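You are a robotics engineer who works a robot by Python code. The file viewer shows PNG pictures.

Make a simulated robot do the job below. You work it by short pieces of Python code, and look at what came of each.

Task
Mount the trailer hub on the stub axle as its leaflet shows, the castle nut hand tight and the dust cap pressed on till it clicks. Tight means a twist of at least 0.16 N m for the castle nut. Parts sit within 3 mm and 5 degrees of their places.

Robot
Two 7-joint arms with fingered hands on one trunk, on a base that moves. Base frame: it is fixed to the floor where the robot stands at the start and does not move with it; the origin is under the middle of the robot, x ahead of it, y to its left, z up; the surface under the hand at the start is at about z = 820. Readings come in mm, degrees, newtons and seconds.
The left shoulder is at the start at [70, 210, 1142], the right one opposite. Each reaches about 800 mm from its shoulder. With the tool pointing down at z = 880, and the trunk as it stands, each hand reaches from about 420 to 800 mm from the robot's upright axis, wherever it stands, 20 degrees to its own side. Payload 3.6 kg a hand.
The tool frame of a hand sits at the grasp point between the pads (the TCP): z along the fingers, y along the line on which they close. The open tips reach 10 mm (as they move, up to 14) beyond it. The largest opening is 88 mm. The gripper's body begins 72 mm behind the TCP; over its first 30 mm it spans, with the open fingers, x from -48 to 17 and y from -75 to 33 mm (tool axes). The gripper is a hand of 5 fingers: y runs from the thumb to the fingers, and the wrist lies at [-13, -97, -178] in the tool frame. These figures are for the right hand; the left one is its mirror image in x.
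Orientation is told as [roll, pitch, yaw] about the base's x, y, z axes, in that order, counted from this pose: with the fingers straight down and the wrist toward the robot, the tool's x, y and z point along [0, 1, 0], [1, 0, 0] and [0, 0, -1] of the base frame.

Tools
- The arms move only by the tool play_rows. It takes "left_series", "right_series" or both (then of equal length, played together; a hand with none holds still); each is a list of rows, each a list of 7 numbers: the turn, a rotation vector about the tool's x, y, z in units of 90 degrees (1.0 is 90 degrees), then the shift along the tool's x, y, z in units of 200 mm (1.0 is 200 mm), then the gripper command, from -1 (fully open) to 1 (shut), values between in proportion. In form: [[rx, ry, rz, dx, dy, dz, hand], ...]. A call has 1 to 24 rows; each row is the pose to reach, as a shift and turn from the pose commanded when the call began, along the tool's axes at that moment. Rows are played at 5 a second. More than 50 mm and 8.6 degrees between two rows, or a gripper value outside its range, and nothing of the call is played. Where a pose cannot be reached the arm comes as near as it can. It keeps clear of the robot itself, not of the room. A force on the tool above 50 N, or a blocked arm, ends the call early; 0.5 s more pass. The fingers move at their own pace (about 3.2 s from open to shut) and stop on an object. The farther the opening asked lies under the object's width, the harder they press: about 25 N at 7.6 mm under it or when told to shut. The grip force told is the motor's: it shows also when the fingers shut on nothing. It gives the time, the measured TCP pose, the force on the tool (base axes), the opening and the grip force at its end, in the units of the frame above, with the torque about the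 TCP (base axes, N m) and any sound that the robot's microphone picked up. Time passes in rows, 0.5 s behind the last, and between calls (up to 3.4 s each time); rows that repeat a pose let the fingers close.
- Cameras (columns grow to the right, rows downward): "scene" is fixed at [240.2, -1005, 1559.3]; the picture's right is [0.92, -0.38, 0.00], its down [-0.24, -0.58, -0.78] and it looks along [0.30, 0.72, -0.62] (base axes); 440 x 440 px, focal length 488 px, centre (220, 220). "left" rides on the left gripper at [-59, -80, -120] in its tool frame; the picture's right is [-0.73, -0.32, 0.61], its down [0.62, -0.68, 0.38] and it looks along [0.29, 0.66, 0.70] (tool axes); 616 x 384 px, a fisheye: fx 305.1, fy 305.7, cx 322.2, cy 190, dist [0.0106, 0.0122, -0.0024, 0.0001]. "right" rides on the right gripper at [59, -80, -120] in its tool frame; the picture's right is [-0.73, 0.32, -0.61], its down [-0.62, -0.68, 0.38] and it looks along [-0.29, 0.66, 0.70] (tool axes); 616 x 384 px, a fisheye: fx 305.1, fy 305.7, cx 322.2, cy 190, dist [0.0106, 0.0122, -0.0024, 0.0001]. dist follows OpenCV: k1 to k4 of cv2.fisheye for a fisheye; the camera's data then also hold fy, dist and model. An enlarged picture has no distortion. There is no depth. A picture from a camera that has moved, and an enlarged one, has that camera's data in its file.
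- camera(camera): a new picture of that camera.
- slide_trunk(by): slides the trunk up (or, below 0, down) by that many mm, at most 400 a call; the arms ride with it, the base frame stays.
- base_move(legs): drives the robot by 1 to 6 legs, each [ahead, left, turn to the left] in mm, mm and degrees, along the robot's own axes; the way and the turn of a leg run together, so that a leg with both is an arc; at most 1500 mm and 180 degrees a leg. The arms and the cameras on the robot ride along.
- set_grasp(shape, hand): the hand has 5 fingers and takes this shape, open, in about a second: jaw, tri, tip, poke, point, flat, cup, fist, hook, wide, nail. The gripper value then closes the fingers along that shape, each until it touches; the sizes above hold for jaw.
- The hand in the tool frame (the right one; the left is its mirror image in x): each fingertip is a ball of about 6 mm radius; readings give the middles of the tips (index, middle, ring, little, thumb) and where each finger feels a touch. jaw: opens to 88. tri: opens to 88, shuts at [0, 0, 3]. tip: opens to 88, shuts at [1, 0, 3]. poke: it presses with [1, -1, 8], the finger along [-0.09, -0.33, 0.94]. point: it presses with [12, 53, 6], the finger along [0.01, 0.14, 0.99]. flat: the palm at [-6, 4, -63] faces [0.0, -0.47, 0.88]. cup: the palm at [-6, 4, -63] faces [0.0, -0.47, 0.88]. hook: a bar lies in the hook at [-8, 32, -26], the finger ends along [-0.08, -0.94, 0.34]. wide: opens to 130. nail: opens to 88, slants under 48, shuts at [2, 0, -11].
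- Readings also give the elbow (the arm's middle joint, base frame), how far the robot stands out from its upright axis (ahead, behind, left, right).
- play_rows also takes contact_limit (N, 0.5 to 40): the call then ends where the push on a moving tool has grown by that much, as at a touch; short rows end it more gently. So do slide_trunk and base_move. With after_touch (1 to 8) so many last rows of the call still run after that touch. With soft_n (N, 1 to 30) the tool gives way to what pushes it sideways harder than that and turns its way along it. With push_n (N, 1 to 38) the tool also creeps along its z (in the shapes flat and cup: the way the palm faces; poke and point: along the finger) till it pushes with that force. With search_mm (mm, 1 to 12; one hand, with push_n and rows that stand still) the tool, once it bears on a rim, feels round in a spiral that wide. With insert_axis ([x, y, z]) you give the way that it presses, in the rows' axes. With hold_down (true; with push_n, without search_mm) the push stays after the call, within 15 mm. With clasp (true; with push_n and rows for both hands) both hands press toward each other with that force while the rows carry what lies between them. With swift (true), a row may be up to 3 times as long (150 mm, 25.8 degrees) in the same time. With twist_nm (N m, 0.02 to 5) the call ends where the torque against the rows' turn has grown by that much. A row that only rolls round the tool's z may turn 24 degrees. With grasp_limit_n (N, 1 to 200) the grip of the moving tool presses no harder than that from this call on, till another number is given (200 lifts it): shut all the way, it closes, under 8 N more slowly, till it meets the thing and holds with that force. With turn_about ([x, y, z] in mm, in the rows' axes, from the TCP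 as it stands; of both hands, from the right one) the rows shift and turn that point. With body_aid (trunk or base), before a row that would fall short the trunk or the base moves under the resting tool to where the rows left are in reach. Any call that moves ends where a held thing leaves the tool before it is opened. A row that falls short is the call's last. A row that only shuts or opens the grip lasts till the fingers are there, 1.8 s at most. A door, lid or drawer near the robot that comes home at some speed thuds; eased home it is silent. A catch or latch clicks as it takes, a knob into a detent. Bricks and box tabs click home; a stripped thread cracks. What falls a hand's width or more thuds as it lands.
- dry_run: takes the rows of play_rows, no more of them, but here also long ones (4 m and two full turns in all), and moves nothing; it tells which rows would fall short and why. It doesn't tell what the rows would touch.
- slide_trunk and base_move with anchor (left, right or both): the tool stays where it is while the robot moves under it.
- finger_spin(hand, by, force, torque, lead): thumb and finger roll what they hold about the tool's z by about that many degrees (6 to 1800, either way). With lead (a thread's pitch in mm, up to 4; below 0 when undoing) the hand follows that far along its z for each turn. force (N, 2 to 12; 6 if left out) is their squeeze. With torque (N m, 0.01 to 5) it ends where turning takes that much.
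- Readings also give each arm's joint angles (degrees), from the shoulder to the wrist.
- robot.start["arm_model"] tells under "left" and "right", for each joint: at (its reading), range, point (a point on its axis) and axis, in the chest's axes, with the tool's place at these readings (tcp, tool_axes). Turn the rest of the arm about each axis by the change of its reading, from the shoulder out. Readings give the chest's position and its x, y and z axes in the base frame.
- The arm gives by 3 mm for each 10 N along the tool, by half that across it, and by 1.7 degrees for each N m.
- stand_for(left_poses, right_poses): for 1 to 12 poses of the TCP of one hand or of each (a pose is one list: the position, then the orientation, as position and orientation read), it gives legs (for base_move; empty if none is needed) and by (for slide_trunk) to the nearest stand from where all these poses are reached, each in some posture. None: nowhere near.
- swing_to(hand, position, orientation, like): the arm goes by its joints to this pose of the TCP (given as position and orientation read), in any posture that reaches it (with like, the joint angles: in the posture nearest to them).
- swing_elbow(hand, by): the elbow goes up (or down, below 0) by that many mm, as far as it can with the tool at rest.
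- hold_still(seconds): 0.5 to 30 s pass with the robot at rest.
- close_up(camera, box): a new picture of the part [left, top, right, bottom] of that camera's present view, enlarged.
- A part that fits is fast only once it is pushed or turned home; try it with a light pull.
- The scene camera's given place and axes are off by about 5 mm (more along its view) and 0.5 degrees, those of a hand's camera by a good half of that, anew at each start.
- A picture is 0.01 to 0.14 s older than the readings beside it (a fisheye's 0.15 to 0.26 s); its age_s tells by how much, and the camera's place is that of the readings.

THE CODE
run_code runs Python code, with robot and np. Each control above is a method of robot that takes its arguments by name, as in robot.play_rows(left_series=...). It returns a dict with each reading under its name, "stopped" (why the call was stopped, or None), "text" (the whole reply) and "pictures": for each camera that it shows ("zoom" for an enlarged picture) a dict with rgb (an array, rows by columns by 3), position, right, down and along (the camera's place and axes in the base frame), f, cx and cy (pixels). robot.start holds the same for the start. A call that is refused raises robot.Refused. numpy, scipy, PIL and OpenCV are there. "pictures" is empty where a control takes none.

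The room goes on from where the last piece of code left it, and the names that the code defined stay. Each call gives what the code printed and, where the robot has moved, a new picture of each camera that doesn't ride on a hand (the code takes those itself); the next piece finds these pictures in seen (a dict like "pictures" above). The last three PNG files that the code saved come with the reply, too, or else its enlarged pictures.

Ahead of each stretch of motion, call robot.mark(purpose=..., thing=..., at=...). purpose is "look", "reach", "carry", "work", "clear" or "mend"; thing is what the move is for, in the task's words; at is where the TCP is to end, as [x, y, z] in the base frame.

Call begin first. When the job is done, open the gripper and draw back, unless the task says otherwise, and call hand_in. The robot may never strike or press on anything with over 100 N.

Request:
begin()

```text
The code runs in /workdir/runs/start0.
clock: 0.0
left_position: [515.6, 79.8, 1132.3]
left_orientation: [0.2, 0.2, 0.0]
left_wrist_force: [0.3, 1.2, -0.2]
left_wrist_torque: [0.02, 0.03, 0.0]
left_opening: 88.0
left_gripper_force: 0.1
left_shape: jaw
left_fingertips: [[-5.6, 49.5, 1.3], [8.2, 49.6, 3.3], [23.0, 49.8, 0.0], [36.3, 48.6, -16.4], [0.3, -51.1, 1.1]]
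left_joint angles: [122.8, 34.4, -98.2, 107.0, 83.4, -80.9, 73.4]
left_elbow: [297.9, 360.9, 1284.8]
right_position: [430.0, -373.8, 1151.1]
right_orientation: [0.0, 0.1, 0.0]
right_wrist_force: [-0.5, 0.2, -0.4]
right_wrist_torque: [-0.01, 0.02, 0.02]
right_opening: 87.5
right_gripper_force: 0.0
right_shape: jaw
right_fingertips: [[4.6, 49.4, 1.9], [-8.7, 49.9, 3.3], [-23.4, 49.3, 0.0], [-36.0, 48.1, -16.3], [0.6, -50.2, 0.6]]
right_joint angles: [14.1, 108.5, 10.9, 116.4, -80.0, 71.0, -149.8]
right_elbow: [75.1, -500.4, 1249.0]
trunk travel left (down, up): [-678.0, 262.0]
robot x, y, heading: [-2.3, 0.5, 0.1]
stands out: [580.0, 267.0, 422.0, 575.0]
chest position: [1.8, -2.0, 1143.4]
chest axes: [[1.0, 0.0, -0.0022], [0.0, 1.0, 0.001], [0.0022, -0.001, 1.0]]
at 0 s; pictures: scene
```

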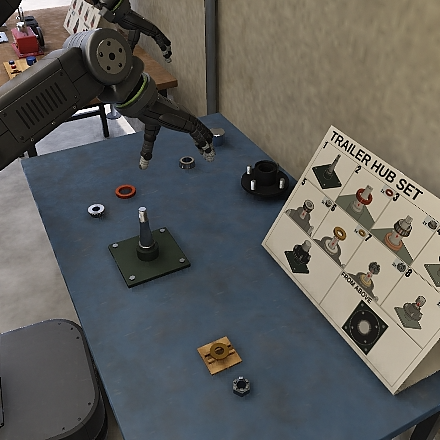

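```python
from PIL import Image
import json
def save(p,name,scale=1):
    im=Image.fromarray(p['rgb'].astype(np.uint8))
    if scale!=1: im=im.resize((int(im.width*scale),int(im.height*scale)),Image.LANCZOS)
    im.save(name)
print(robot.start.keys())
r=robot.close_up(camera='scene',box=[260,110,440,290]); p=r['pictures']['zoom']; print({k:v for k,v in p.items() if k!='rgb'},p['rgb'].shape)
save(p,'a.png')
r=robot.camera(camera='left'); p=r['pictures']['left']; save(p,'b.png',2);print({k:v for k,v in p.items() if k!='rgb'},p['rgb'].shape)
r=robot.camera(camera='right'); p=r['pictures']['right']; save(p,'c.png',2);print({k:v for k,v in p.items() if k!='rgb'},p['rgb'].shape)
```

```text
dict_keys(['stopped', 'text', 'clock', 'left_position', 'left_orientation', 'left_wrist_force', 'left_wrist_torque', 'left_opening', 'left_gripper_force', 'left_shape', 'left_fingertips', 'left_joint angles', 'left_elbow', 'right_position', 'right_orientation', 'right_wrist_force', 'right_wrist_torque', 'right_opening', 'right_gripper_force', 'right_shape', 'right_fingertips', 'right_joint angles', 'right_elbow', 'trunk travel left (down, up)', 'robot x, y, heading', 'stands out', 'chest position', 'chest axes', 'pictures', 'arm_model'])
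{'position': array([  240.2, -1005. ,  1559.3]), 'right': array([ 0.9233, -0.3841,  0.    ]), 'down': array([-0.24  , -0.5769, -0.7808]), 'along': array([ 0.2999,  0.7208, -0.6248]), 'f': 1193.6, 'cx': -97.8, 'cy': 268.9, 'age_s': 0.04} (440, 440, 3)
{'position': array([ 435.9,   19.1, 1253. ]), 'right': array([-0.3233, -0.7253, -0.6079]), 'down': array([-0.6819,  0.6239, -0.3816]), 'along': array([ 0.6561,  0.2912, -0.6963]), 'f': 305.1, 'cx': 322.2, 'cy': 190.0, 'fy': 305.7, 'dist': array([ 0.0106,  0.0122, -0.0024,  0.0001]), 'model': 'fisheye', 'age_s': 0.205} (384, 616, 3)
{'position': array([ 350.2, -313.8, 1270. ]), 'right': array([ 0.3238, -0.7254,  0.6074]), 'down': array([-0.6814, -0.6242, -0.3823]), 'along': array([ 0.6564, -0.2901, -0.6964]), 'f': 305.1, 'cx': 322.2, 'cy': 190.0, 'fy': 305.7, 'dist': array([ 0.0106,  0.0122, -0.0024,  0.0001]), 'model': 'fisheye', 'age_s': 0.211} (384, 616, 3)
at 0 s; pictures: a.png, b.png, c.png
```

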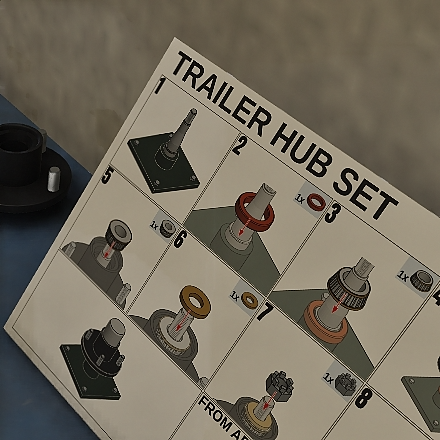

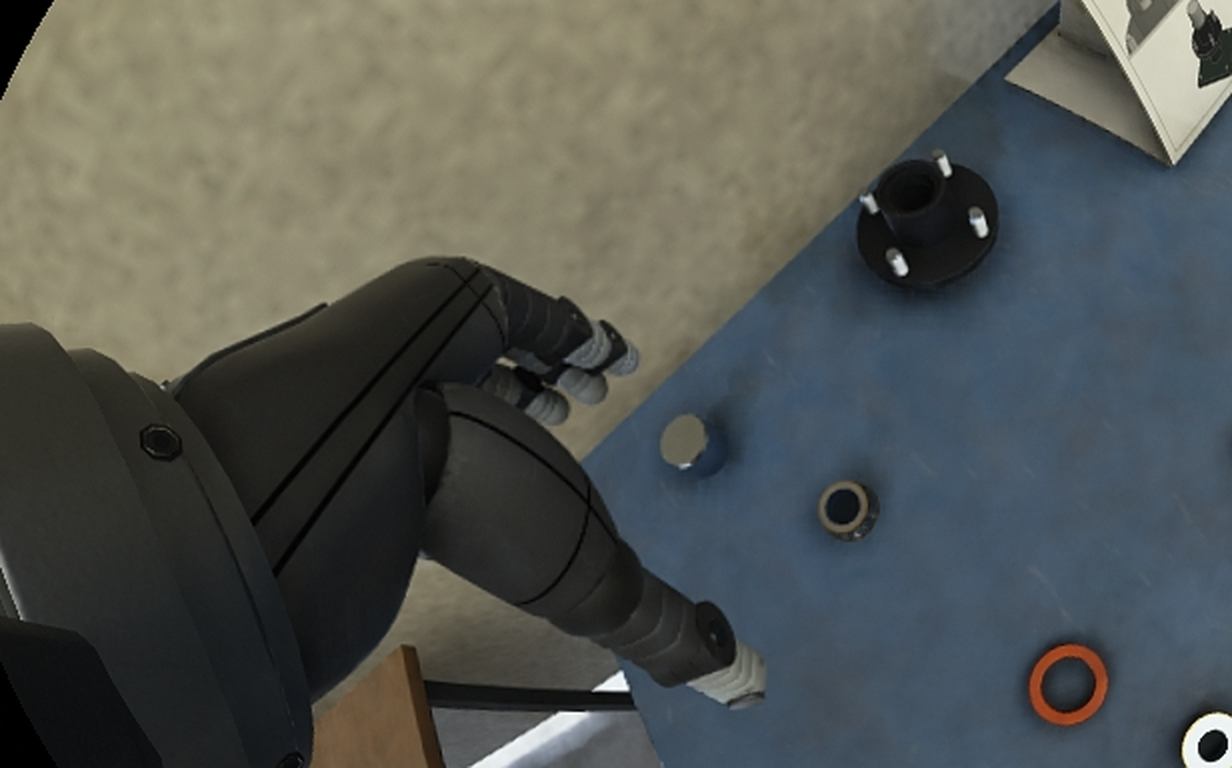

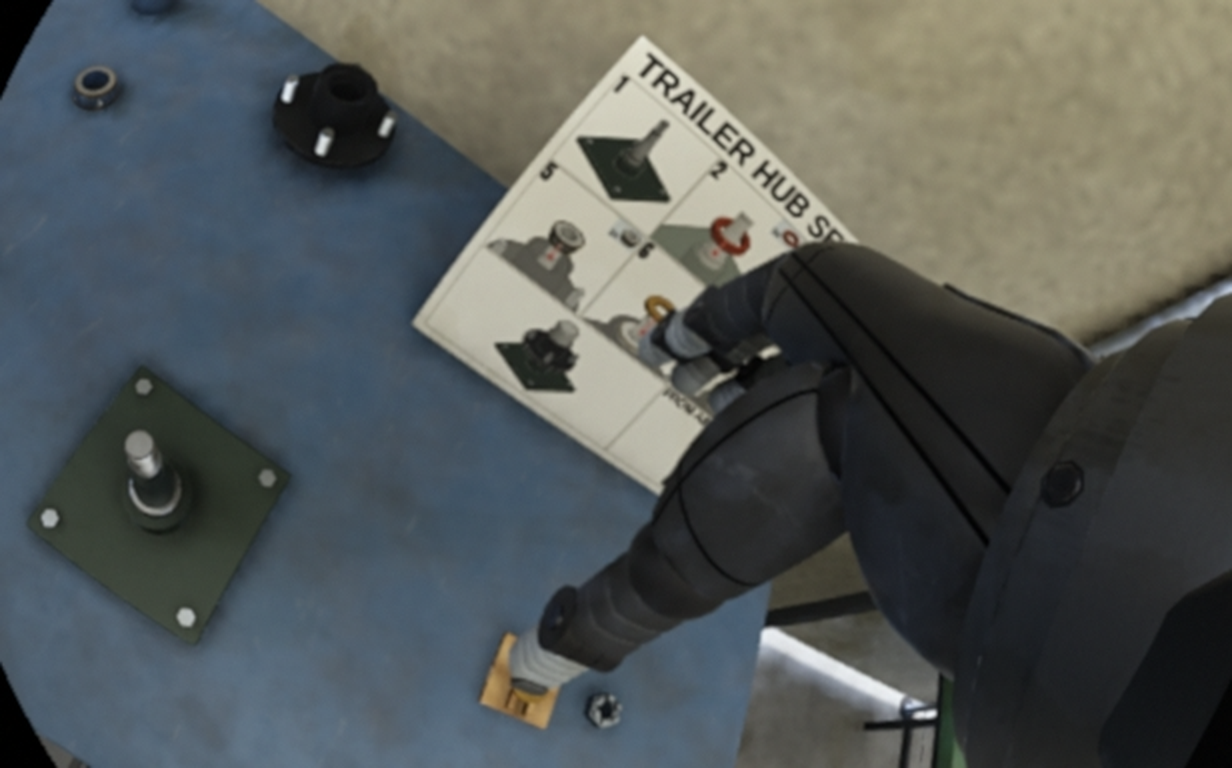

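```python
def zoom(cam,box):
    return robot.close_up(camera=cam,box=[int(b) for b in box])['pictures']['zoom']
def sheet(ps,name,cols=3,size=440):
    ims=[Image.fromarray(p['rgb'].astype(np.uint8)) for p in ps]
    rows=(len(ims)+cols-1)//cols
    w=max(i.width for i in ims);h=max(i.height for i in ims)
    S=Image.new('RGB',(w*cols,h*rows))
    for k,i in enumerate(ims): S.paste(i,((k%cols)*w,(k//cols)*h))
    S.save(name)
ps=[zoom('scene',b) for b in [[300,135,374,209],[335,160,409,234],[366,190,440,264],[270,175,344,249],[300,205,374,279],[335,235,409,309],[366,265,440,339],[260,220,334,294],[325,275,405,355]]]
sheet(ps,'a.png')
ps=[zoom('scene',b) for b in [[75,165,149,239],[105,195,195,285],[165,115,239,189],[228,140,302,214],[190,330,264,404],[366,230,440,304]]]
sheet(ps,'b.png')
```

```text
at 0 s; pictures: a.png, b.png
```

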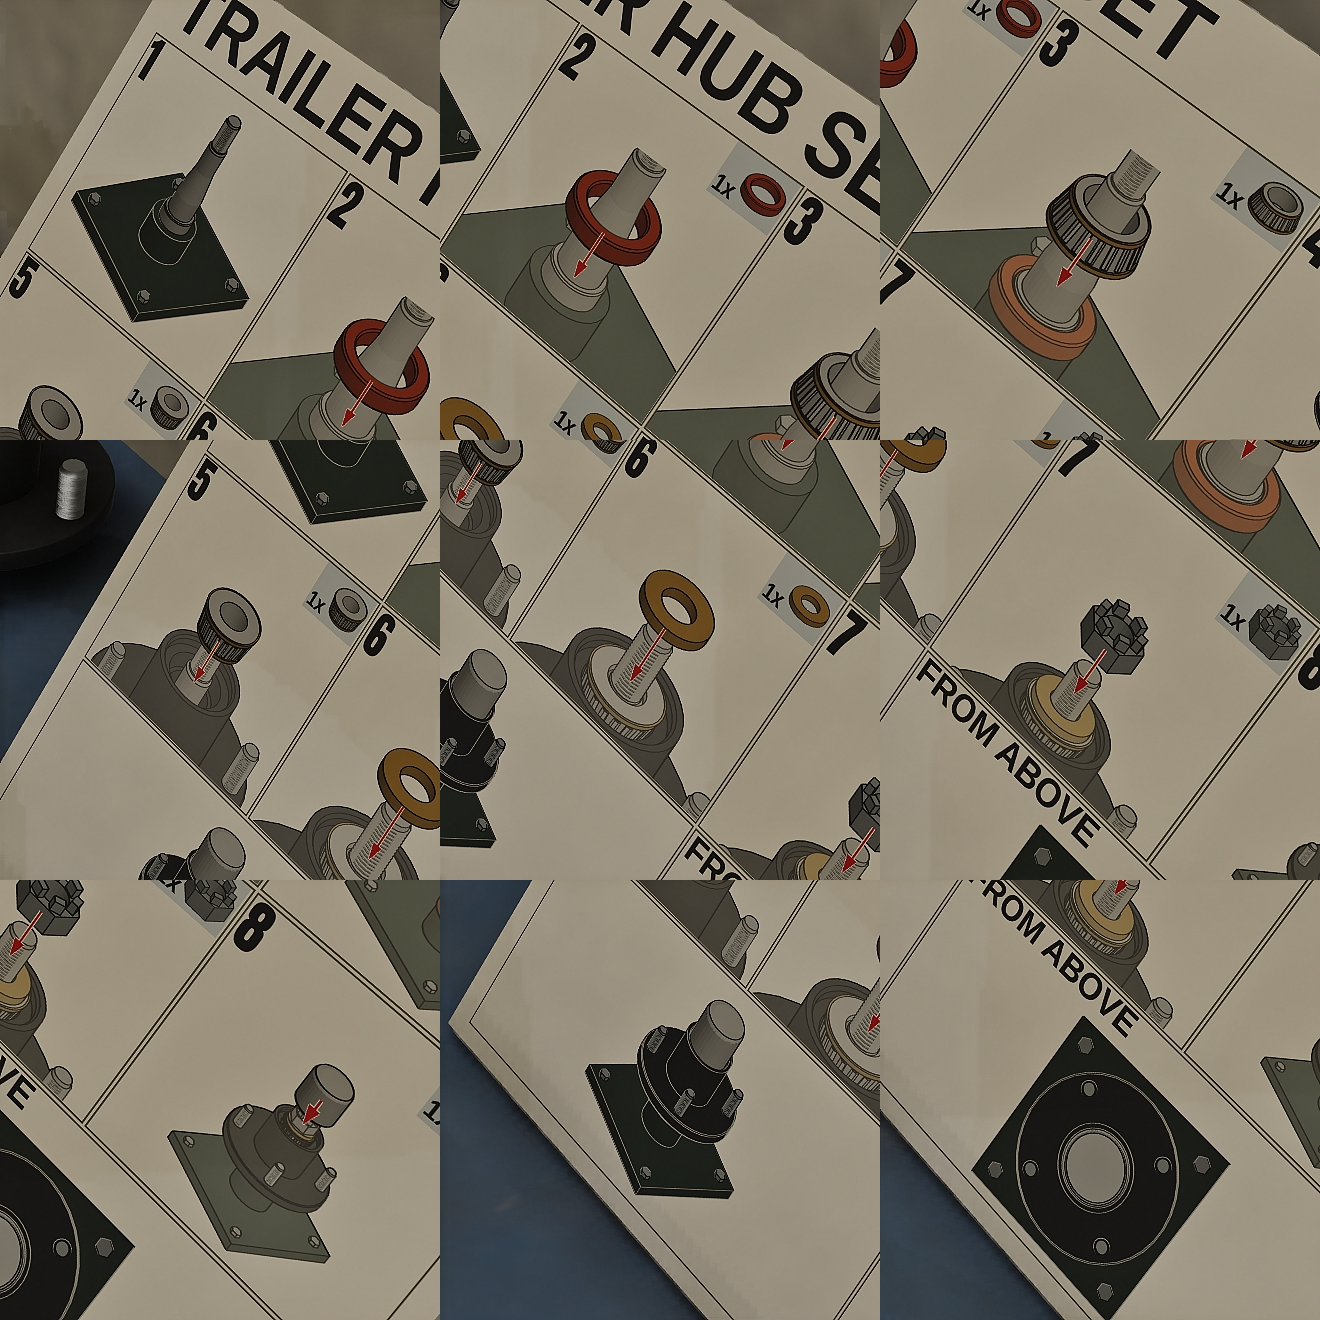

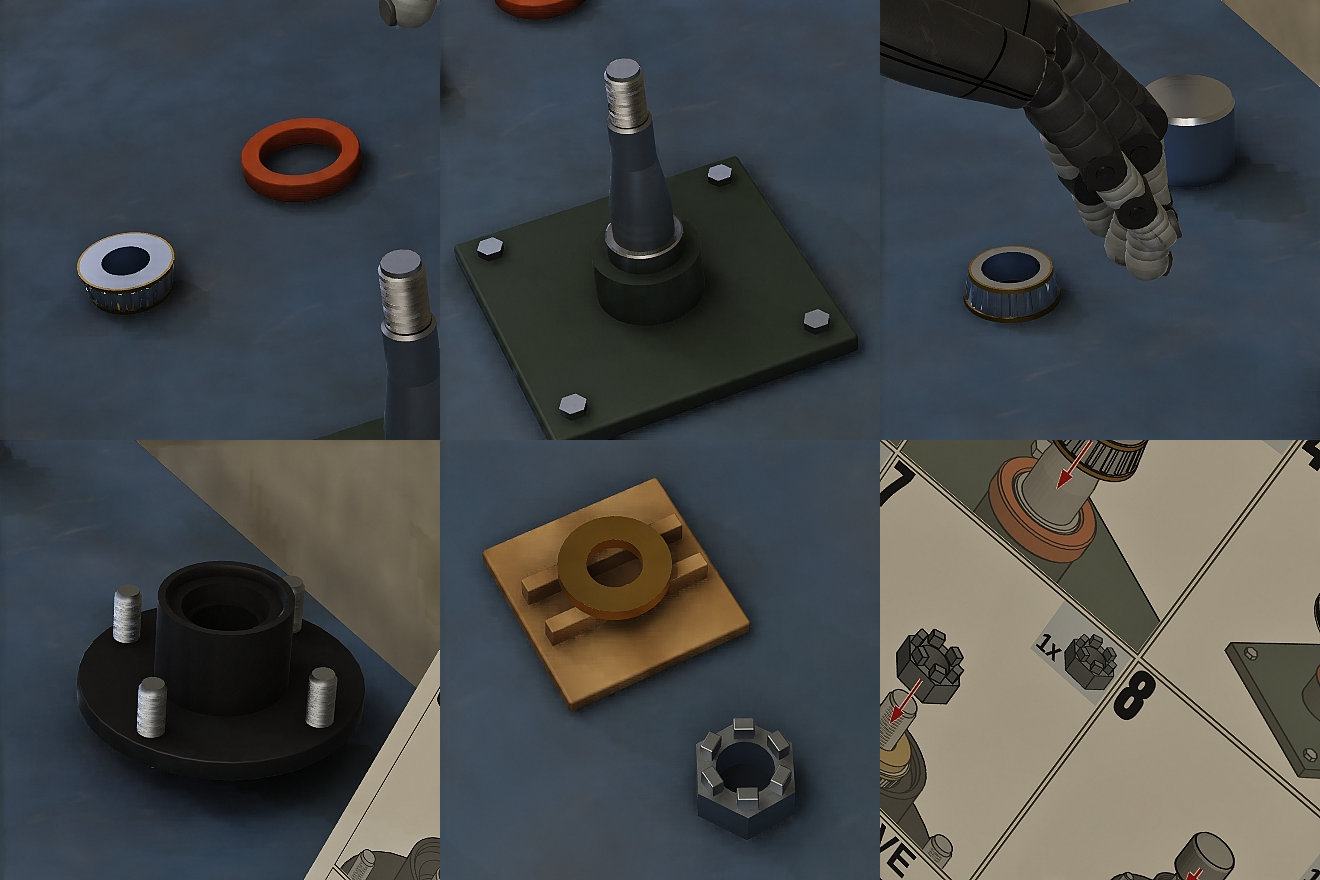

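```python
import cv2
def ray(p,u,v):
    if p.get('model')=='fisheye':
        K=np.array([[p['f'],0,p['cx']],[0,p['fy'],p['cy']],[0,0,1.]])
        x,y=cv2.fisheye.undistortPoints(np.array([[[u,v]]],float),K,np.array(p['dist']))[0,0]
    else:
        x=(u-p['cx'])/p['f'];y=(v-p['cy'])/p.get('fy',p['f'])
    d=x*p['right']+y*p['down']+p['along']
    return np.array(p['position'],float),d/np.linalg.norm(d)
def atz(p,u,v,z):
    o,d=ray(p,u,v); return o+d*(z-o[2])/d[2]
def proj(p,X):
    X=np.atleast_2d(X)-p['position']
    c=np.stack([X@p['right'],X@p['down'],X@p['along']],1)
    if p.get('model')=='fisheye':
        r=np.hypot(c[:,0],c[:,1]);th=np.arctan2(r,c[:,2]);k=p['dist']
        td=th*(1+k[0]*th**2+k[1]*th**4+k[2]*th**6+k[3]*th**8)
        return np.stack([p['cx']+p['f']*td*c[:,0]/r,p['cy']+p['fy']*td*c[:,1]/r],1)
    return np.stack([p['cx']+p['f']*c[:,0]/c[:,2],p['cy']+p.get('fy',p['f'])*c[:,1]/c[:,2]],1)
def tri(obs):
    A=np.zeros((3,3));b=np.zeros(3)
    rs=[ray(*o) for o in obs]
    for o,d in rs:
        M=np.eye(3)-np.outer(d,d);A+=M;b+=M@o
    X=np.linalg.solve(A,b)
    return X,[float(np.linalg.norm(np.cross(X-o,d))) for o,d in rs]
def info(p): return {k:v for k,v in p.items() if k!='rgb'}
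Z={}
def zc(cam,u,v,s):
    return zoom(cam,[u-s,v-s,u+s,v+s])
Z['L_seal']=zc('left',534,342,34);Z['L_ib']=zc('left',424,255,32);Z['L_cap']=zc('left',346,222,32);Z['L_hub']=zc('left',464,110,48)
Z['R_axle']=zc('right',80,250,75);Z['R_hub']=zc('right',167,58,40);Z['R_nut']=zc('right',285,345,38);Z['R_ib']=zc('right',48,44,32)
for k,p in Z.items(): print(k,p['rgb'].shape,info(p))
sheet([Z[k] for k in ['L_seal','L_ib','L_cap','L_hub']],'a.png',2)
sheet([Z[k] for k in ['R_axle','R_hub','R_nut','R_ib']],'b.png',2)
```

```text
L_seal (616, 616, 3) {'position': array([ 435.9,   19.1, 1253. ]), 'right': array([-0.3233, -0.7253, -0.6079]), 'down': array([-0.6819,  0.6239, -0.3816]), 'along': array([ 0.6561,  0.2912, -0.6963]), 'f': 1180.5, 'cx': -818.7, 'cy': -504.9, 'age_s': 0.205}
L_ib (616, 616, 3) {'position': array([ 435.9,   19.1, 1253. ]), 'right': array([-0.3233, -0.7253, -0.6079]), 'down': array([-0.6819,  0.6239, -0.3816]), 'along': array([ 0.6561,  0.2912, -0.6963]), 'f': 2297.9, 'cx': -517.6, 'cy': -221.9, 'age_s': 0.205}
L_cap (616, 616, 3) {'position': array([ 435.9,   19.1, 1253. ]), 'right': array([-0.3233, -0.7253, -0.6079]), 'down': array([-0.6819,  0.6239, -0.3816]), 'along': array([ 0.6561,  0.2912, -0.6963]), 'f': 2297.9, 'cx': 123.5, 'cy': 60.9, 'age_s': 0.205}
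L_hub (616, 616, 3) {'position': array([ 435.9,   19.1, 1253. ]), 'right': array([-0.3233, -0.7253, -0.6079]), 'down': array([-0.6819,  0.6239, -0.3816]), 'along': array([ 0.6561,  0.2912, -0.6963]), 'f': 1387.1, 'cx': -441.4, 'cy': 738.8, 'age_s': 0.205}
R_axle (616, 616, 3) {'position': array([ 350.2, -313.8, 1270. ]), 'right': array([ 0.3238, -0.7254,  0.6074]), 'down': array([-0.6814, -0.6242, -0.3823]), 'along': array([ 0.6564, -0.2901, -0.6964]), 'f': 512.8, 'cx': 927.4, 'cy': 130.4, 'age_s': 0.211}
R_hub (616, 616, 3) {'position': array([ 350.2, -313.8, 1270. ]), 'right': array([ 0.3238, -0.7254,  0.6074]), 'down': array([-0.6814, -0.6242, -0.3823]), 'along': array([ 0.6564, -0.2901, -0.6964]), 'f': 1427.3, 'cx': 1198.6, 'cy': 1067.3, 'age_s': 0.211}
R_nut (616, 616, 3) {'position': array([ 350.2, -313.8, 1270. ]), 'right': array([ 0.3238, -0.7254,  0.6074]), 'down': array([-0.6814, -0.6242, -0.3823]), 'along': array([ 0.6564, -0.2901, -0.6964]), 'f': 1807.1, 'cx': 567.0, 'cy': -726.0, 'age_s': 0.211}
R_ib (616, 616, 3) {'position': array([ 350.2, -313.8, 1270. ]), 'right': array([ 0.3238, -0.7254,  0.6074]), 'down': array([-0.6814, -0.6242, -0.3823]), 'along': array([ 0.6564, -0.2901, -0.6964]), 'f': 374.3, 'cx': 802.7, 'cy': 802.7, 'age_s': 0.211}
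at 0 s; pictures: a.png, b.png
```

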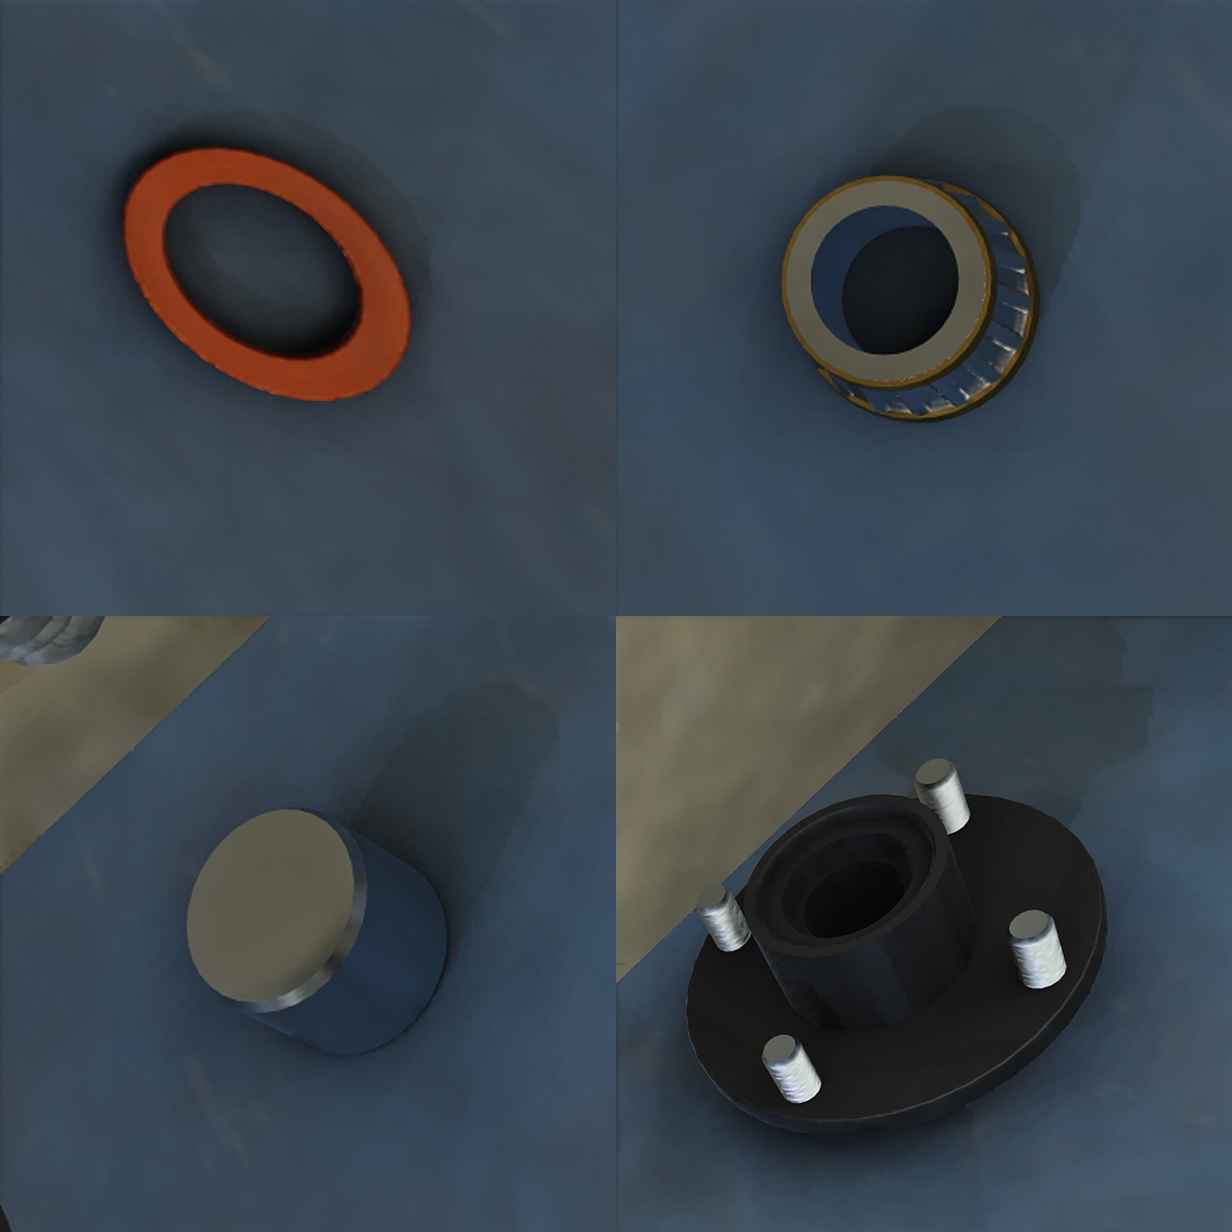

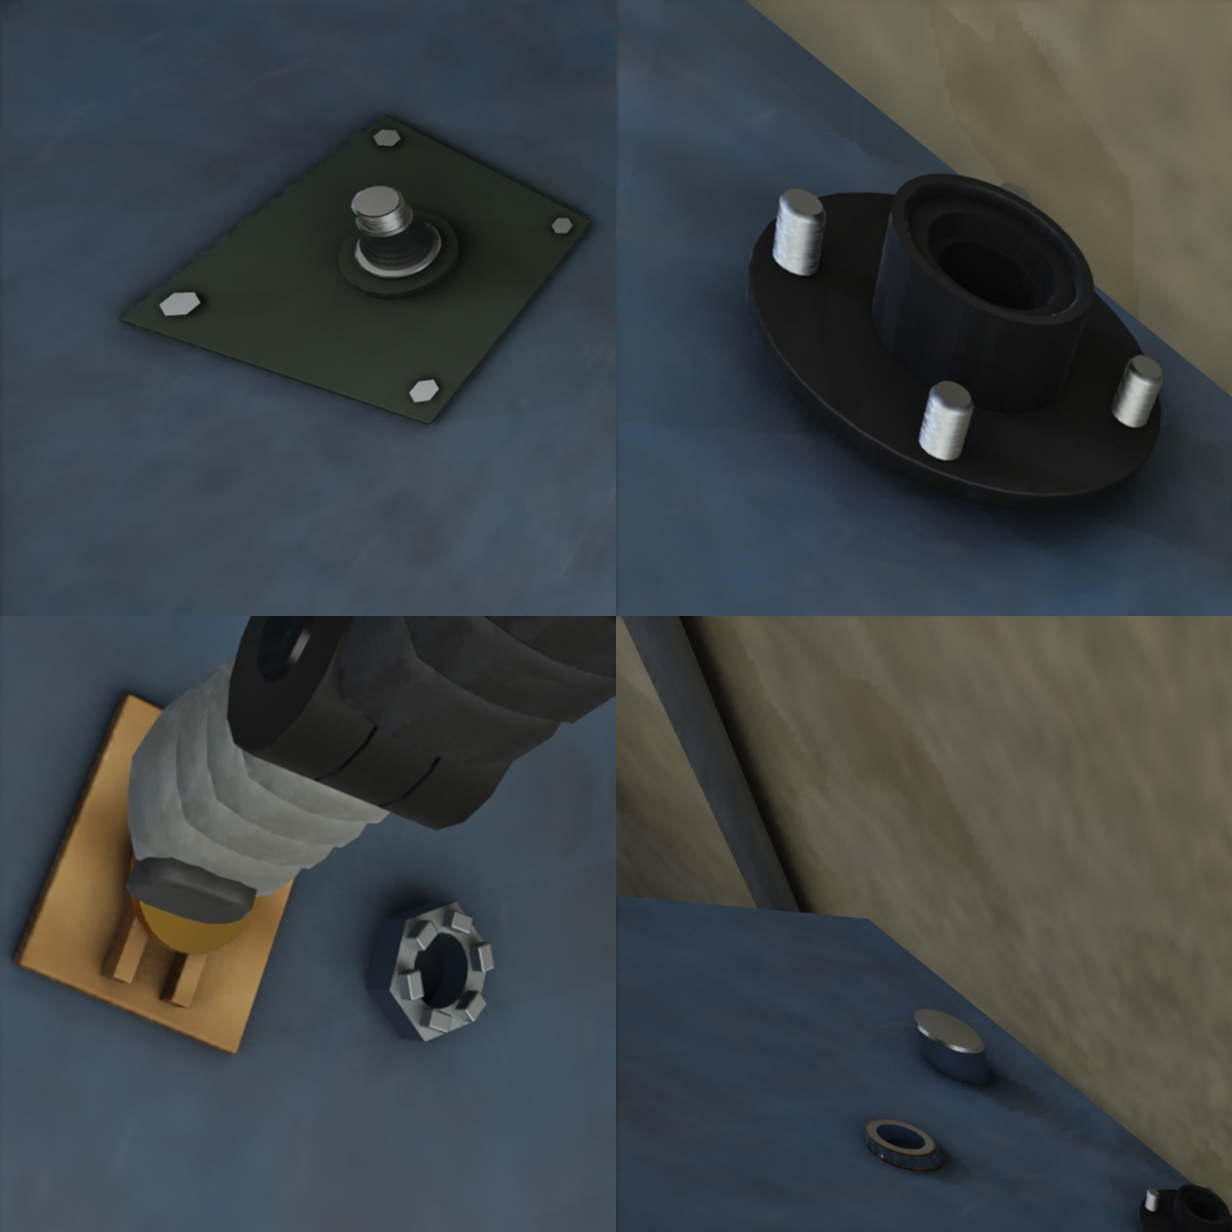

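```python
Z['S_axle']=zoom('scene',[105,200,195,290]);Z['S_hub']=zoom('scene',[236,150,294,208]);Z['S_seal']=zoom('scene',[82,172,140,230])
Z['S_ib']=zoom('scene',[174,120,230,176]);Z['S_nut']=zoom('scene',[194,334,258,398]);Z['S_spin']=zoom('scene',[116,203,176,263])
def big(keys,name,s=1.5,cols=2,gain=1.0):
    ims=[]
    for k in keys:
        p=Z[k] if isinstance(k,str) else k
        a=255*(p['rgb']/255.)**(1/gain)
        ims.append({'rgb':cv2.resize(a.astype(np.uint8),None,fx=s,fy=s,interpolation=cv2.INTER_CUBIC)})
    sheet(ims,name,cols)
big(['S_axle','S_hub'],'a.png',2,2,1.5);big(['S_seal','S_ib'],'b.png',2,2,1.3);big(['S_nut','S_spin'],'c.png',2,2,1.3)
```

```text
at 0 s; pictures: a.png, b.png, c.png
```

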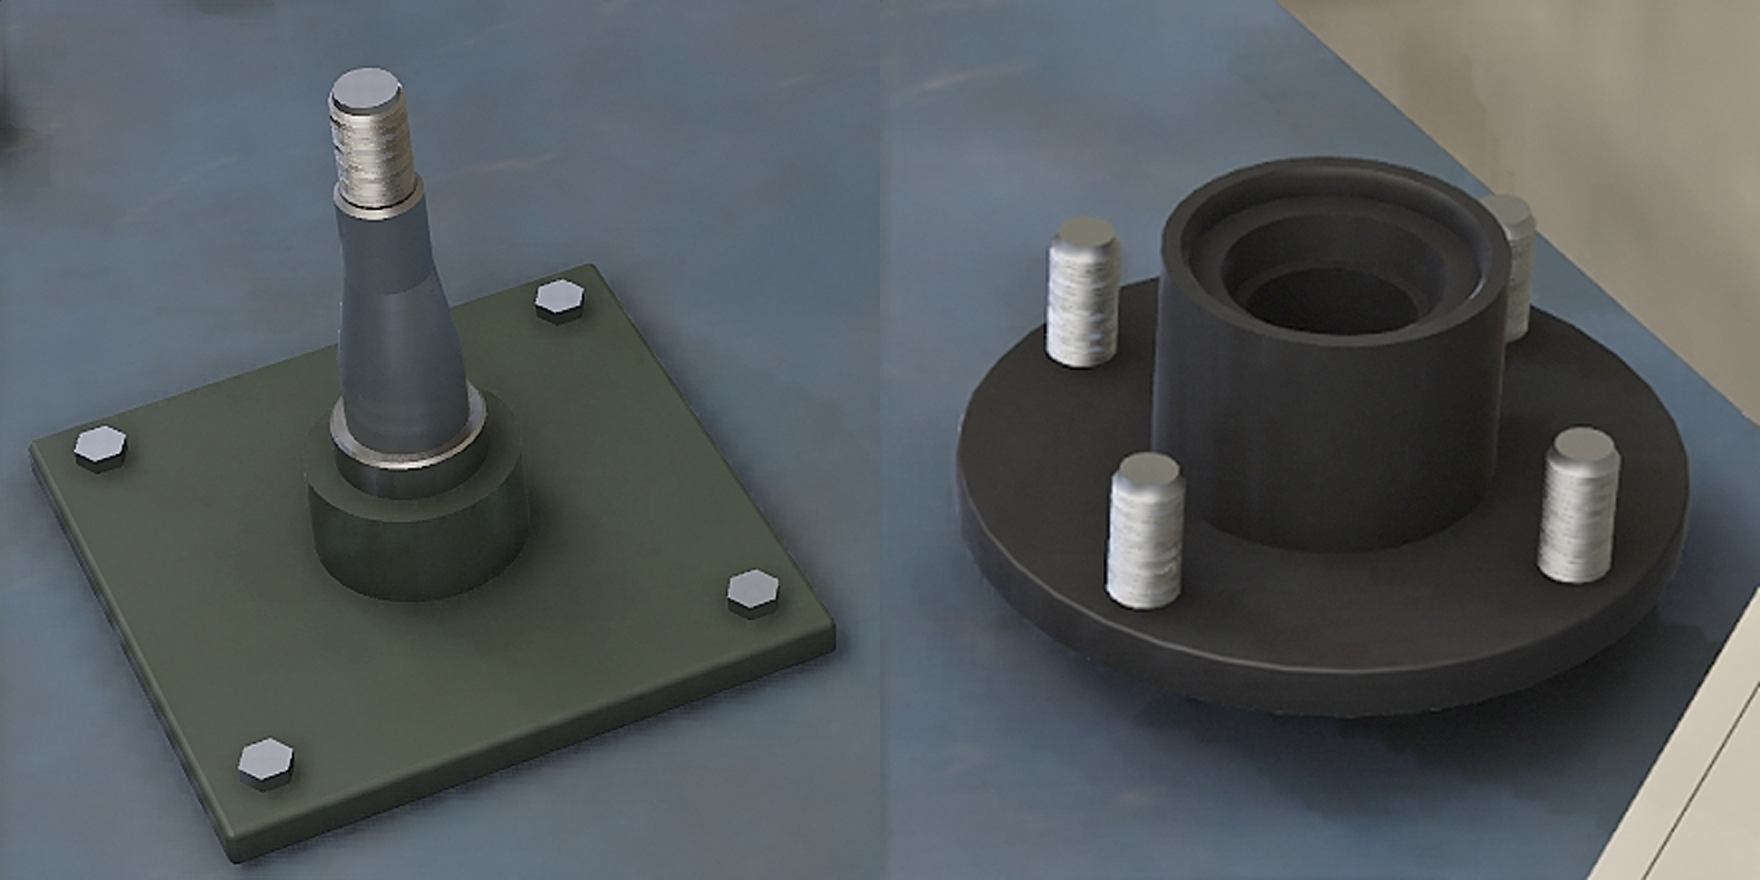

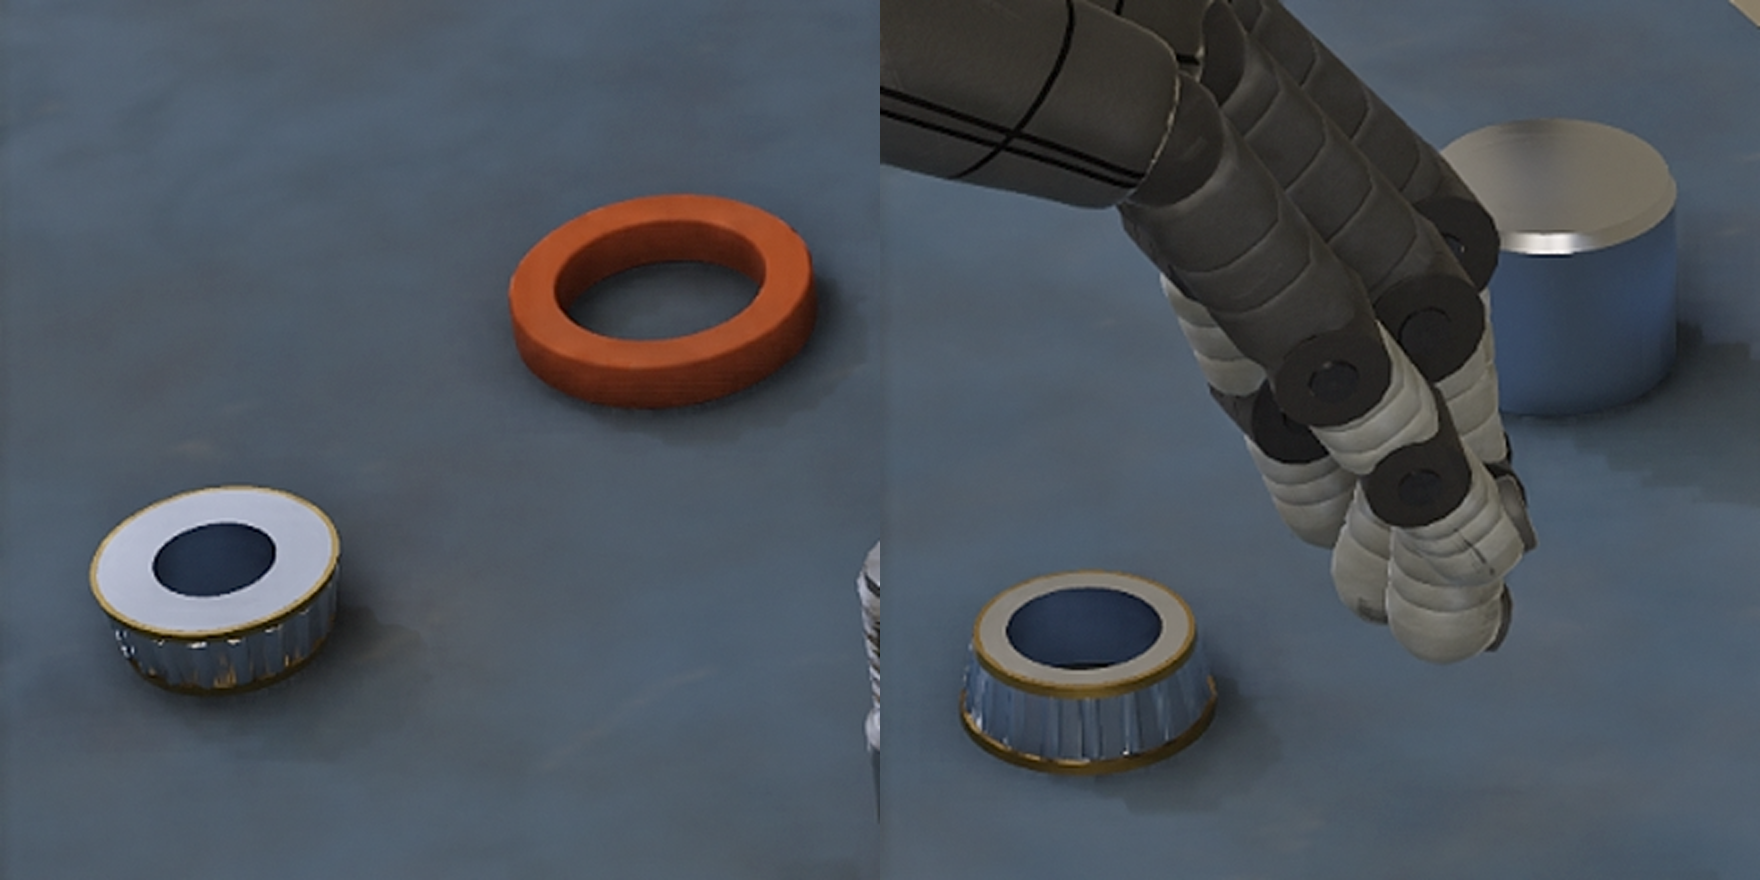

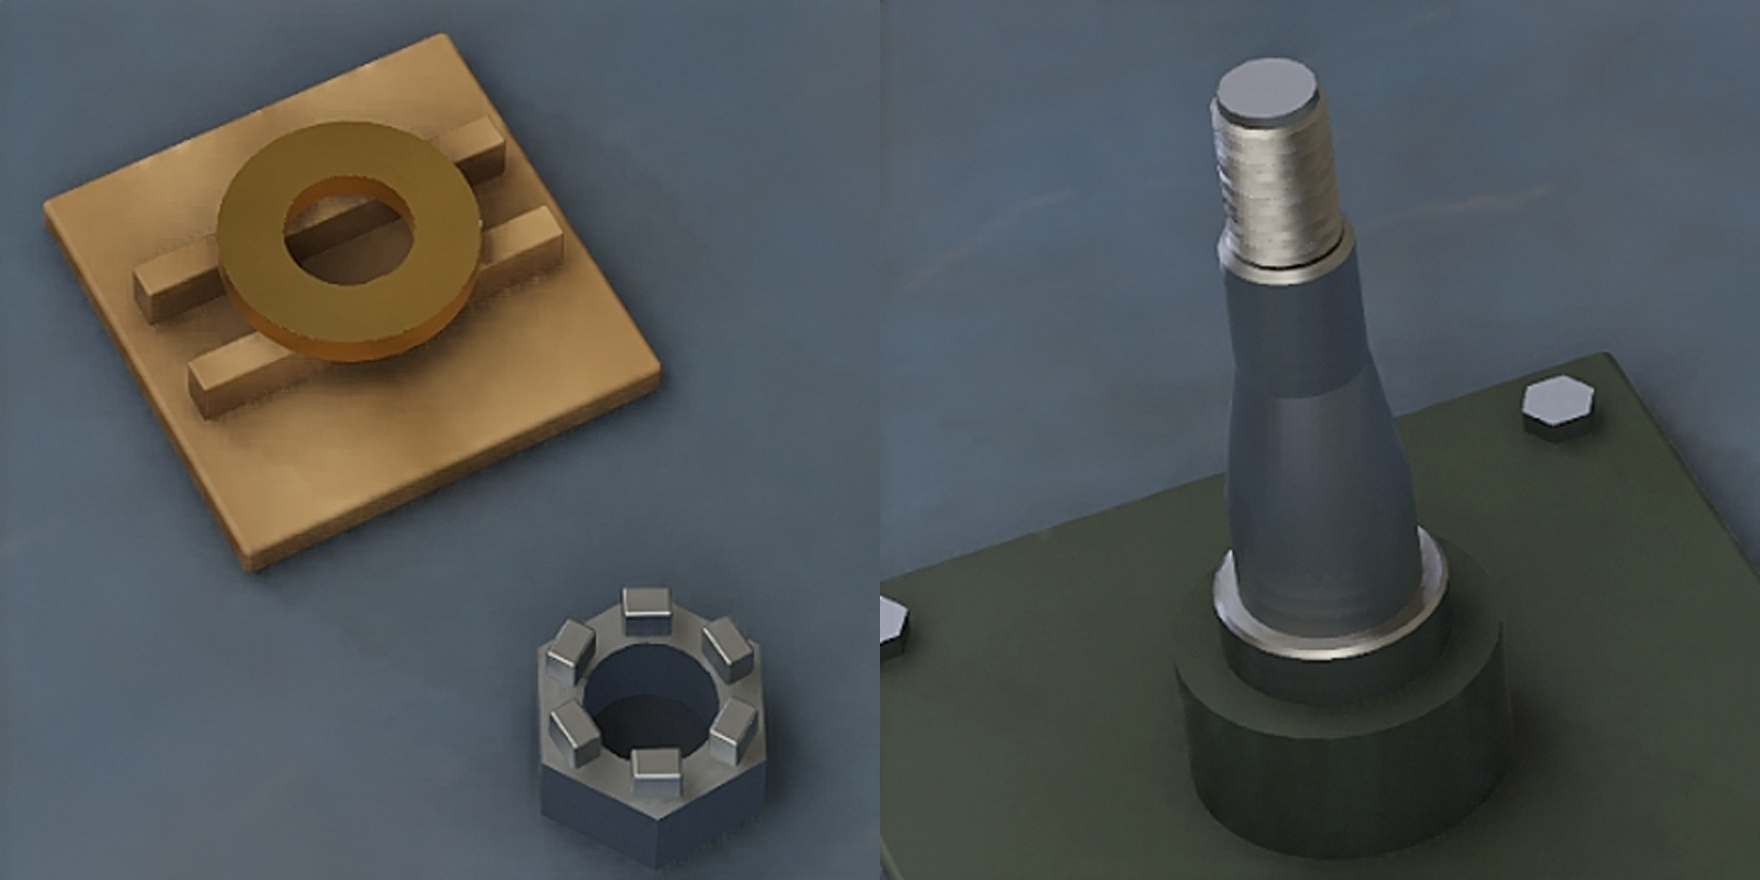

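```python
def S2(k,u,v,off=0): return (Z[k],(u-off+0.5)/2-0.5,(v+0.5)/2-0.5)
P={}
P['b_mp']=[S2('S_axle',100,443),(Z['R_axle'],180,304)]
P['b_pp']=[S2('S_axle',560,296),(Z['R_axle'],387,137.5)]
P['b_pm']=[S2('S_axle',753,587),(Z['R_axle'],562,226)]
P['b_mm']=[S2('S_axle',266,759),(Z['R_axle'],424,390.5)]
P['top']=[S2('S_axle',366,88),(Z['R_axle'],377,201)]
P['s1']=[S2('S_hub',1086,232,880),(Z['L_hub'],779-616,1048-616),(Z['R_hub'],803-616,201)]
P['s2']=[S2('S_hub',1149,468,880),(Z['L_hub'],1031-616,924-616),(Z['R_hub'],953-616,393)]
P['s3']=[S2('S_hub',1584,443,880),(Z['L_hub'],934-616,772-616),(Z['R_hub'],1146-616,366)]
P['s4']=[S2('S_hub',1506,208,880),(Z['L_hub'],712-616,896-616)]
P['seal']=[S2('S_seal',660,280),(Z['L_seal'],263,271)]
P['ib']=[S2('S_ib',1084,628,880),(Z['L_ib'],885-616,280),(Z['R_ib'],901-616,1137-616)]
P['cap']=[S2('S_ib',1553,177,880),(Z['L_cap'],271,906-616),(Z['R_ib'],949-616,1030-616)]
P['nut']=[S2('S_nut',652,680),(Z['R_nut'],447,971-616)]
P['tr1']=[S2('S_nut',45,205),(Z['R_nut'],18,962-616)]
P['tr2']=[S2('S_nut',443,34),(Z['R_nut'],131,696-616)]
P['tr3']=[S2('S_nut',250,556),(Z['R_nut'],236,1051-616)]
for k,o in P.items():
    X,e=tri(o);print(k,X.round(1),np.round(e,1))
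print(robot.start['arm_model'])
```

```text
b_mp [ 337.4 -175.7  845.7] [1.4 1.4]
b_pp [ 446.5 -166.9  846.9] [0.1 0.1]
b_pm [ 456.3 -274.6  844.2] [0.2 0.2]
b_mm [ 346.9 -283.3  842.4] [1.2 1.2]
top [ 396.4 -225.9  964.3] [0.7 0.7]
s1 [717.9 -50.  882.7] [3.7 0.7 3.2]
s2 [ 697.  -117.6  882.6] [3.6 1.2 2.6]
s3 [ 764.7 -138.2  882.2] [4.3 1.6 2.8]
s4 [786.3 -71.  884.3] [3.1 3.1]
seal [410.5  29.4 839.4] [1.2 1.2]
ib [597.9  91.9 846.8] [2.9 1.2 3.9]
cap [717.6 171.2 869.1] [4.6 0.2 4.7]
nut [ 451.9 -589.1  838. ] [0. 0.]
tr1 [ 411.  -489.1  828.4] [0.5 0.5]
tr2 [ 469.2 -484.7  829.8] [0.2 0.2]
tr3 [ 416.4 -548.   827.8] [0.7 0.7]
{'left': {'at': [122.78, 34.39, -98.23, 106.99, 83.44, -80.89, 73.37], 'range': [[-66.0, 170.0], [-23.0, 147.0], [-147.0, 147.0], [2.0, 144.0], [-164.0, 164.0], [-81.0, 81.0], [-172.0, 172.0]], 'point': [[67.5, 143.5, 0.2], [67.5, 211.4, 0.1], [131.3, 263.4, 41.3], [296.0, 361.0, 142.8], [349.8, 281.7, 161.1], [413.4, 94.3, 170.1], [446.6, 94.3, 126.3]], 'axis': [[0.0, -1.0, 0.001], [-0.5432, 0.0008, 0.8396], [-0.6928, -0.5653, -0.4477], [0.4698, 0.1172, -0.875], [-0.3208, 0.946, -0.0455], [-0.7633, -0.2867, -0.5789], [-0.6045, 0.0008, 0.7966]], 'slides': [False, False, False, False, False, False, False], 'tcp': [510.8, 81.6, -7.4], 'tool_axes': [[0.0001, 1.0, -0.0009], [1.0, -0.0001, 0.0033], [0.0033, -0.0009, -1.0]]}, 'right': {'at': [14.09, 108.51, 10.91, 116.38, -79.95, 71.03, -149.84], 'range': [[-66.0, 170.0], [-23.0, 147.0], [-147.0, 147.0], [2.0, 144.0], [-164.0, 164.0], [-81.0, 81.0], [-172.0, 172.0]], 'point': [[67.5, -141.3, 0.4], [67.5, -209.2, 0.5], [60.3, -296.4, 28.9], [70.0, -498.2, 107.3], [158.7, -477.9, 142.6], [326.6, -383.7, 189.1], [359.9, -383.8, 145.2]], 'axis': [[0.0, -1.0, 0.001], [-0.9694, -0.0002, -0.2456], [-0.078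, -0.948, 0.3087], [-0.4122, 0.3126, 0.8558], [0.8479, 0.4754, 0.2348], [-0.4003, 0.8643, -0.3046], [0.6044, -0.0009, -0.7967]], 'slides': [False, False, False, False, False, False, False], 'tcp': [424.1, -371.3, 11.5], 'tool_axes': [[0.0, 1.0, -0.0011], [1.0, 0.0, 0.0033], [0.0033, -0.0011, -1.0]]}}
at 0 s; pictures: none, as the robot has not moved
```

```python
from scipy.spatial.transform import Rotation as Rot, Slerp
from scipy.optimize import least_squares
R0=np.array([[0,1,0],[1,0,0],[0,0,-1.]]).T
def Rof(o): return Rot.from_euler('xyz',o,degrees=True).as_matrix()@R0
def ori(R): return Rot.from_matrix(R@R0.T).as_euler('xyz',degrees=True)
def RT(hand,yaw,tilt=0,pitch=0):
    a=-tilt if hand=='left' else tilt
    return Rot.from_euler('z',yaw,degrees=True).as_matrix()@R0@Rot.from_euler('x',pitch,degrees=True).as_matrix()@Rot.from_euler('y',a,degrees=True).as_matrix()
AM=robot.start['arm_model']; CH=np.array(robot.start['chest position']);CA=np.array(robot.start['chest axes'])
def fk(hand,q,dz=0):
    m=AM[hand];R=np.eye(3);t=np.zeros(3);pts=[]
    for i in range(7):
        a=np.array(m['axis'][i]);p=np.array(m['point'][i]);pts.append(R@p+t)
        Ri=Rot.from_rotvec(a/np.linalg.norm(a)*np.radians(q[i]-m['at'][i])).as_matrix()
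        t=R@(p-Ri@p)+t;R=R@Ri
    pos=R@np.array(m['tcp'])+t;Rt=R@np.array(m['tool_axes']).T
    return CA.T@pos+CH+[0,0,dz],CA.T@Rt,[CA.T@x+CH+[0,0,dz] for x in pts]
def ik(hand,pos,R,q0=None,dz=0):
    m=AM[hand];lo,hi=np.array(m['range']).T;mid=(lo+hi)/2
    q0=np.clip(np.array(m['at'] if q0 is None else q0),lo+1,hi-1)
    def f(q):
        p,Rt,_=fk(hand,q,dz)
        return np.r_[p-pos,np.degrees(Rot.from_matrix(Rt@R.T).as_rotvec())*3,1.0*((q-mid)/(hi-lo)*2)**4]
    s=least_squares(f,q0,bounds=(lo,hi),max_nfev=60)
    return s.x,np.linalg.norm(s.fun[:6]),np.min(np.minimum(s.x-lo,hi-s.x))
print(fk('left',AM['left']['at'])[0],fk('right',AM['right']['at'])[0])
sc=robot.start['pictures']['scene']
for n,uv in dict(c1=(21,160),c2=(125,439),c3=(220,113),lf1=(262,244),lf2=(395,395)).items(): print(n,atz(sc,*uv,824).round())
print('ob',atz(*S2('S_seal',214,560),842))
for name,pos,tilt in [('seal',[410,29,830],30),('ib',[598,92,832],30),('ax',[396,-226,865],30),('axhi',[396,-226,990],30),('ob',[345,-30,835],0),('ax0',[396,-226,940],0),('ax0hi',[396,-226,1040],0),('hub',[741,-94,880],0),('cap',[718,171,850],0)]:
    print(name,[ (yaw,)+tuple(int(round(v)) for v in ik('left',np.array(pos),RT('left',yaw,tilt))[1:]) for yaw in [0,-20,-40,-60,-80,-100]])
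```

```text
[ 512.58372   79.6074  1134.95784] [ 425.9253  -373.3115  1153.59568]
c1 [175. 313. 824.]
c2 [ 250. -600.  824.]
c3 [811. 368. 824.]
lf1 [ 648. -274.  824.]
lf2 [ 683. -699.  824.]
ob [324.13637969 -22.53202    842.        ]
seal [(0, 0, 14), (-20, 0, 20), (-40, 0, 29), (-60, 0, 33), (-80, 0, 23), (-100, 0, 13)]
ib [(0, 0, 43), (-20, 0, 43), (-40, 0, 30), (-60, 0, 9), (-80, 21, 0), (-100, 47, 0)]
ax [(0, 0, 11), (-20, 0, 24), (-40, 0, 27), (-60, 0, 25), (-80, 0, 17), (-100, 0, 4)]
axhi [(0, 0, 16), (-20, 0, 24), (-40, 0, 28), (-60, 0, 26), (-80, 0, 19), (-100, 0, 7)]
ob [(0, 0, 8), (-20, 0, 11), (-40, 0, 12), (-60, 0, 15), (-80, 0, 20), (-100, 0, 27)]
ax0 [(0, 1, 0), (-20, 0, 5), (-40, 0, 13), (-60, 0, 18), (-80, 0, 20), (-100, 0, 18)]
ax0hi [(0, 0, 0), (-20, 0, 7), (-40, 0, 14), (-60, 0, 18), (-80, 0, 20), (-100, 0, 18)]
hub [(0, 36, 2), (-20, 33, 5), (-40, 39, 7), (-60, 52, 9), (-80, 70, 9), (-100, 91, 9)]
cap [(0, 0, 31), (-20, 0, 34), (-40, 0, 25), (-60, 16, 9), (-80, 37, 9), (-100, 58, 9)]
at 0 s; pictures: none, as the robot has not moved
```

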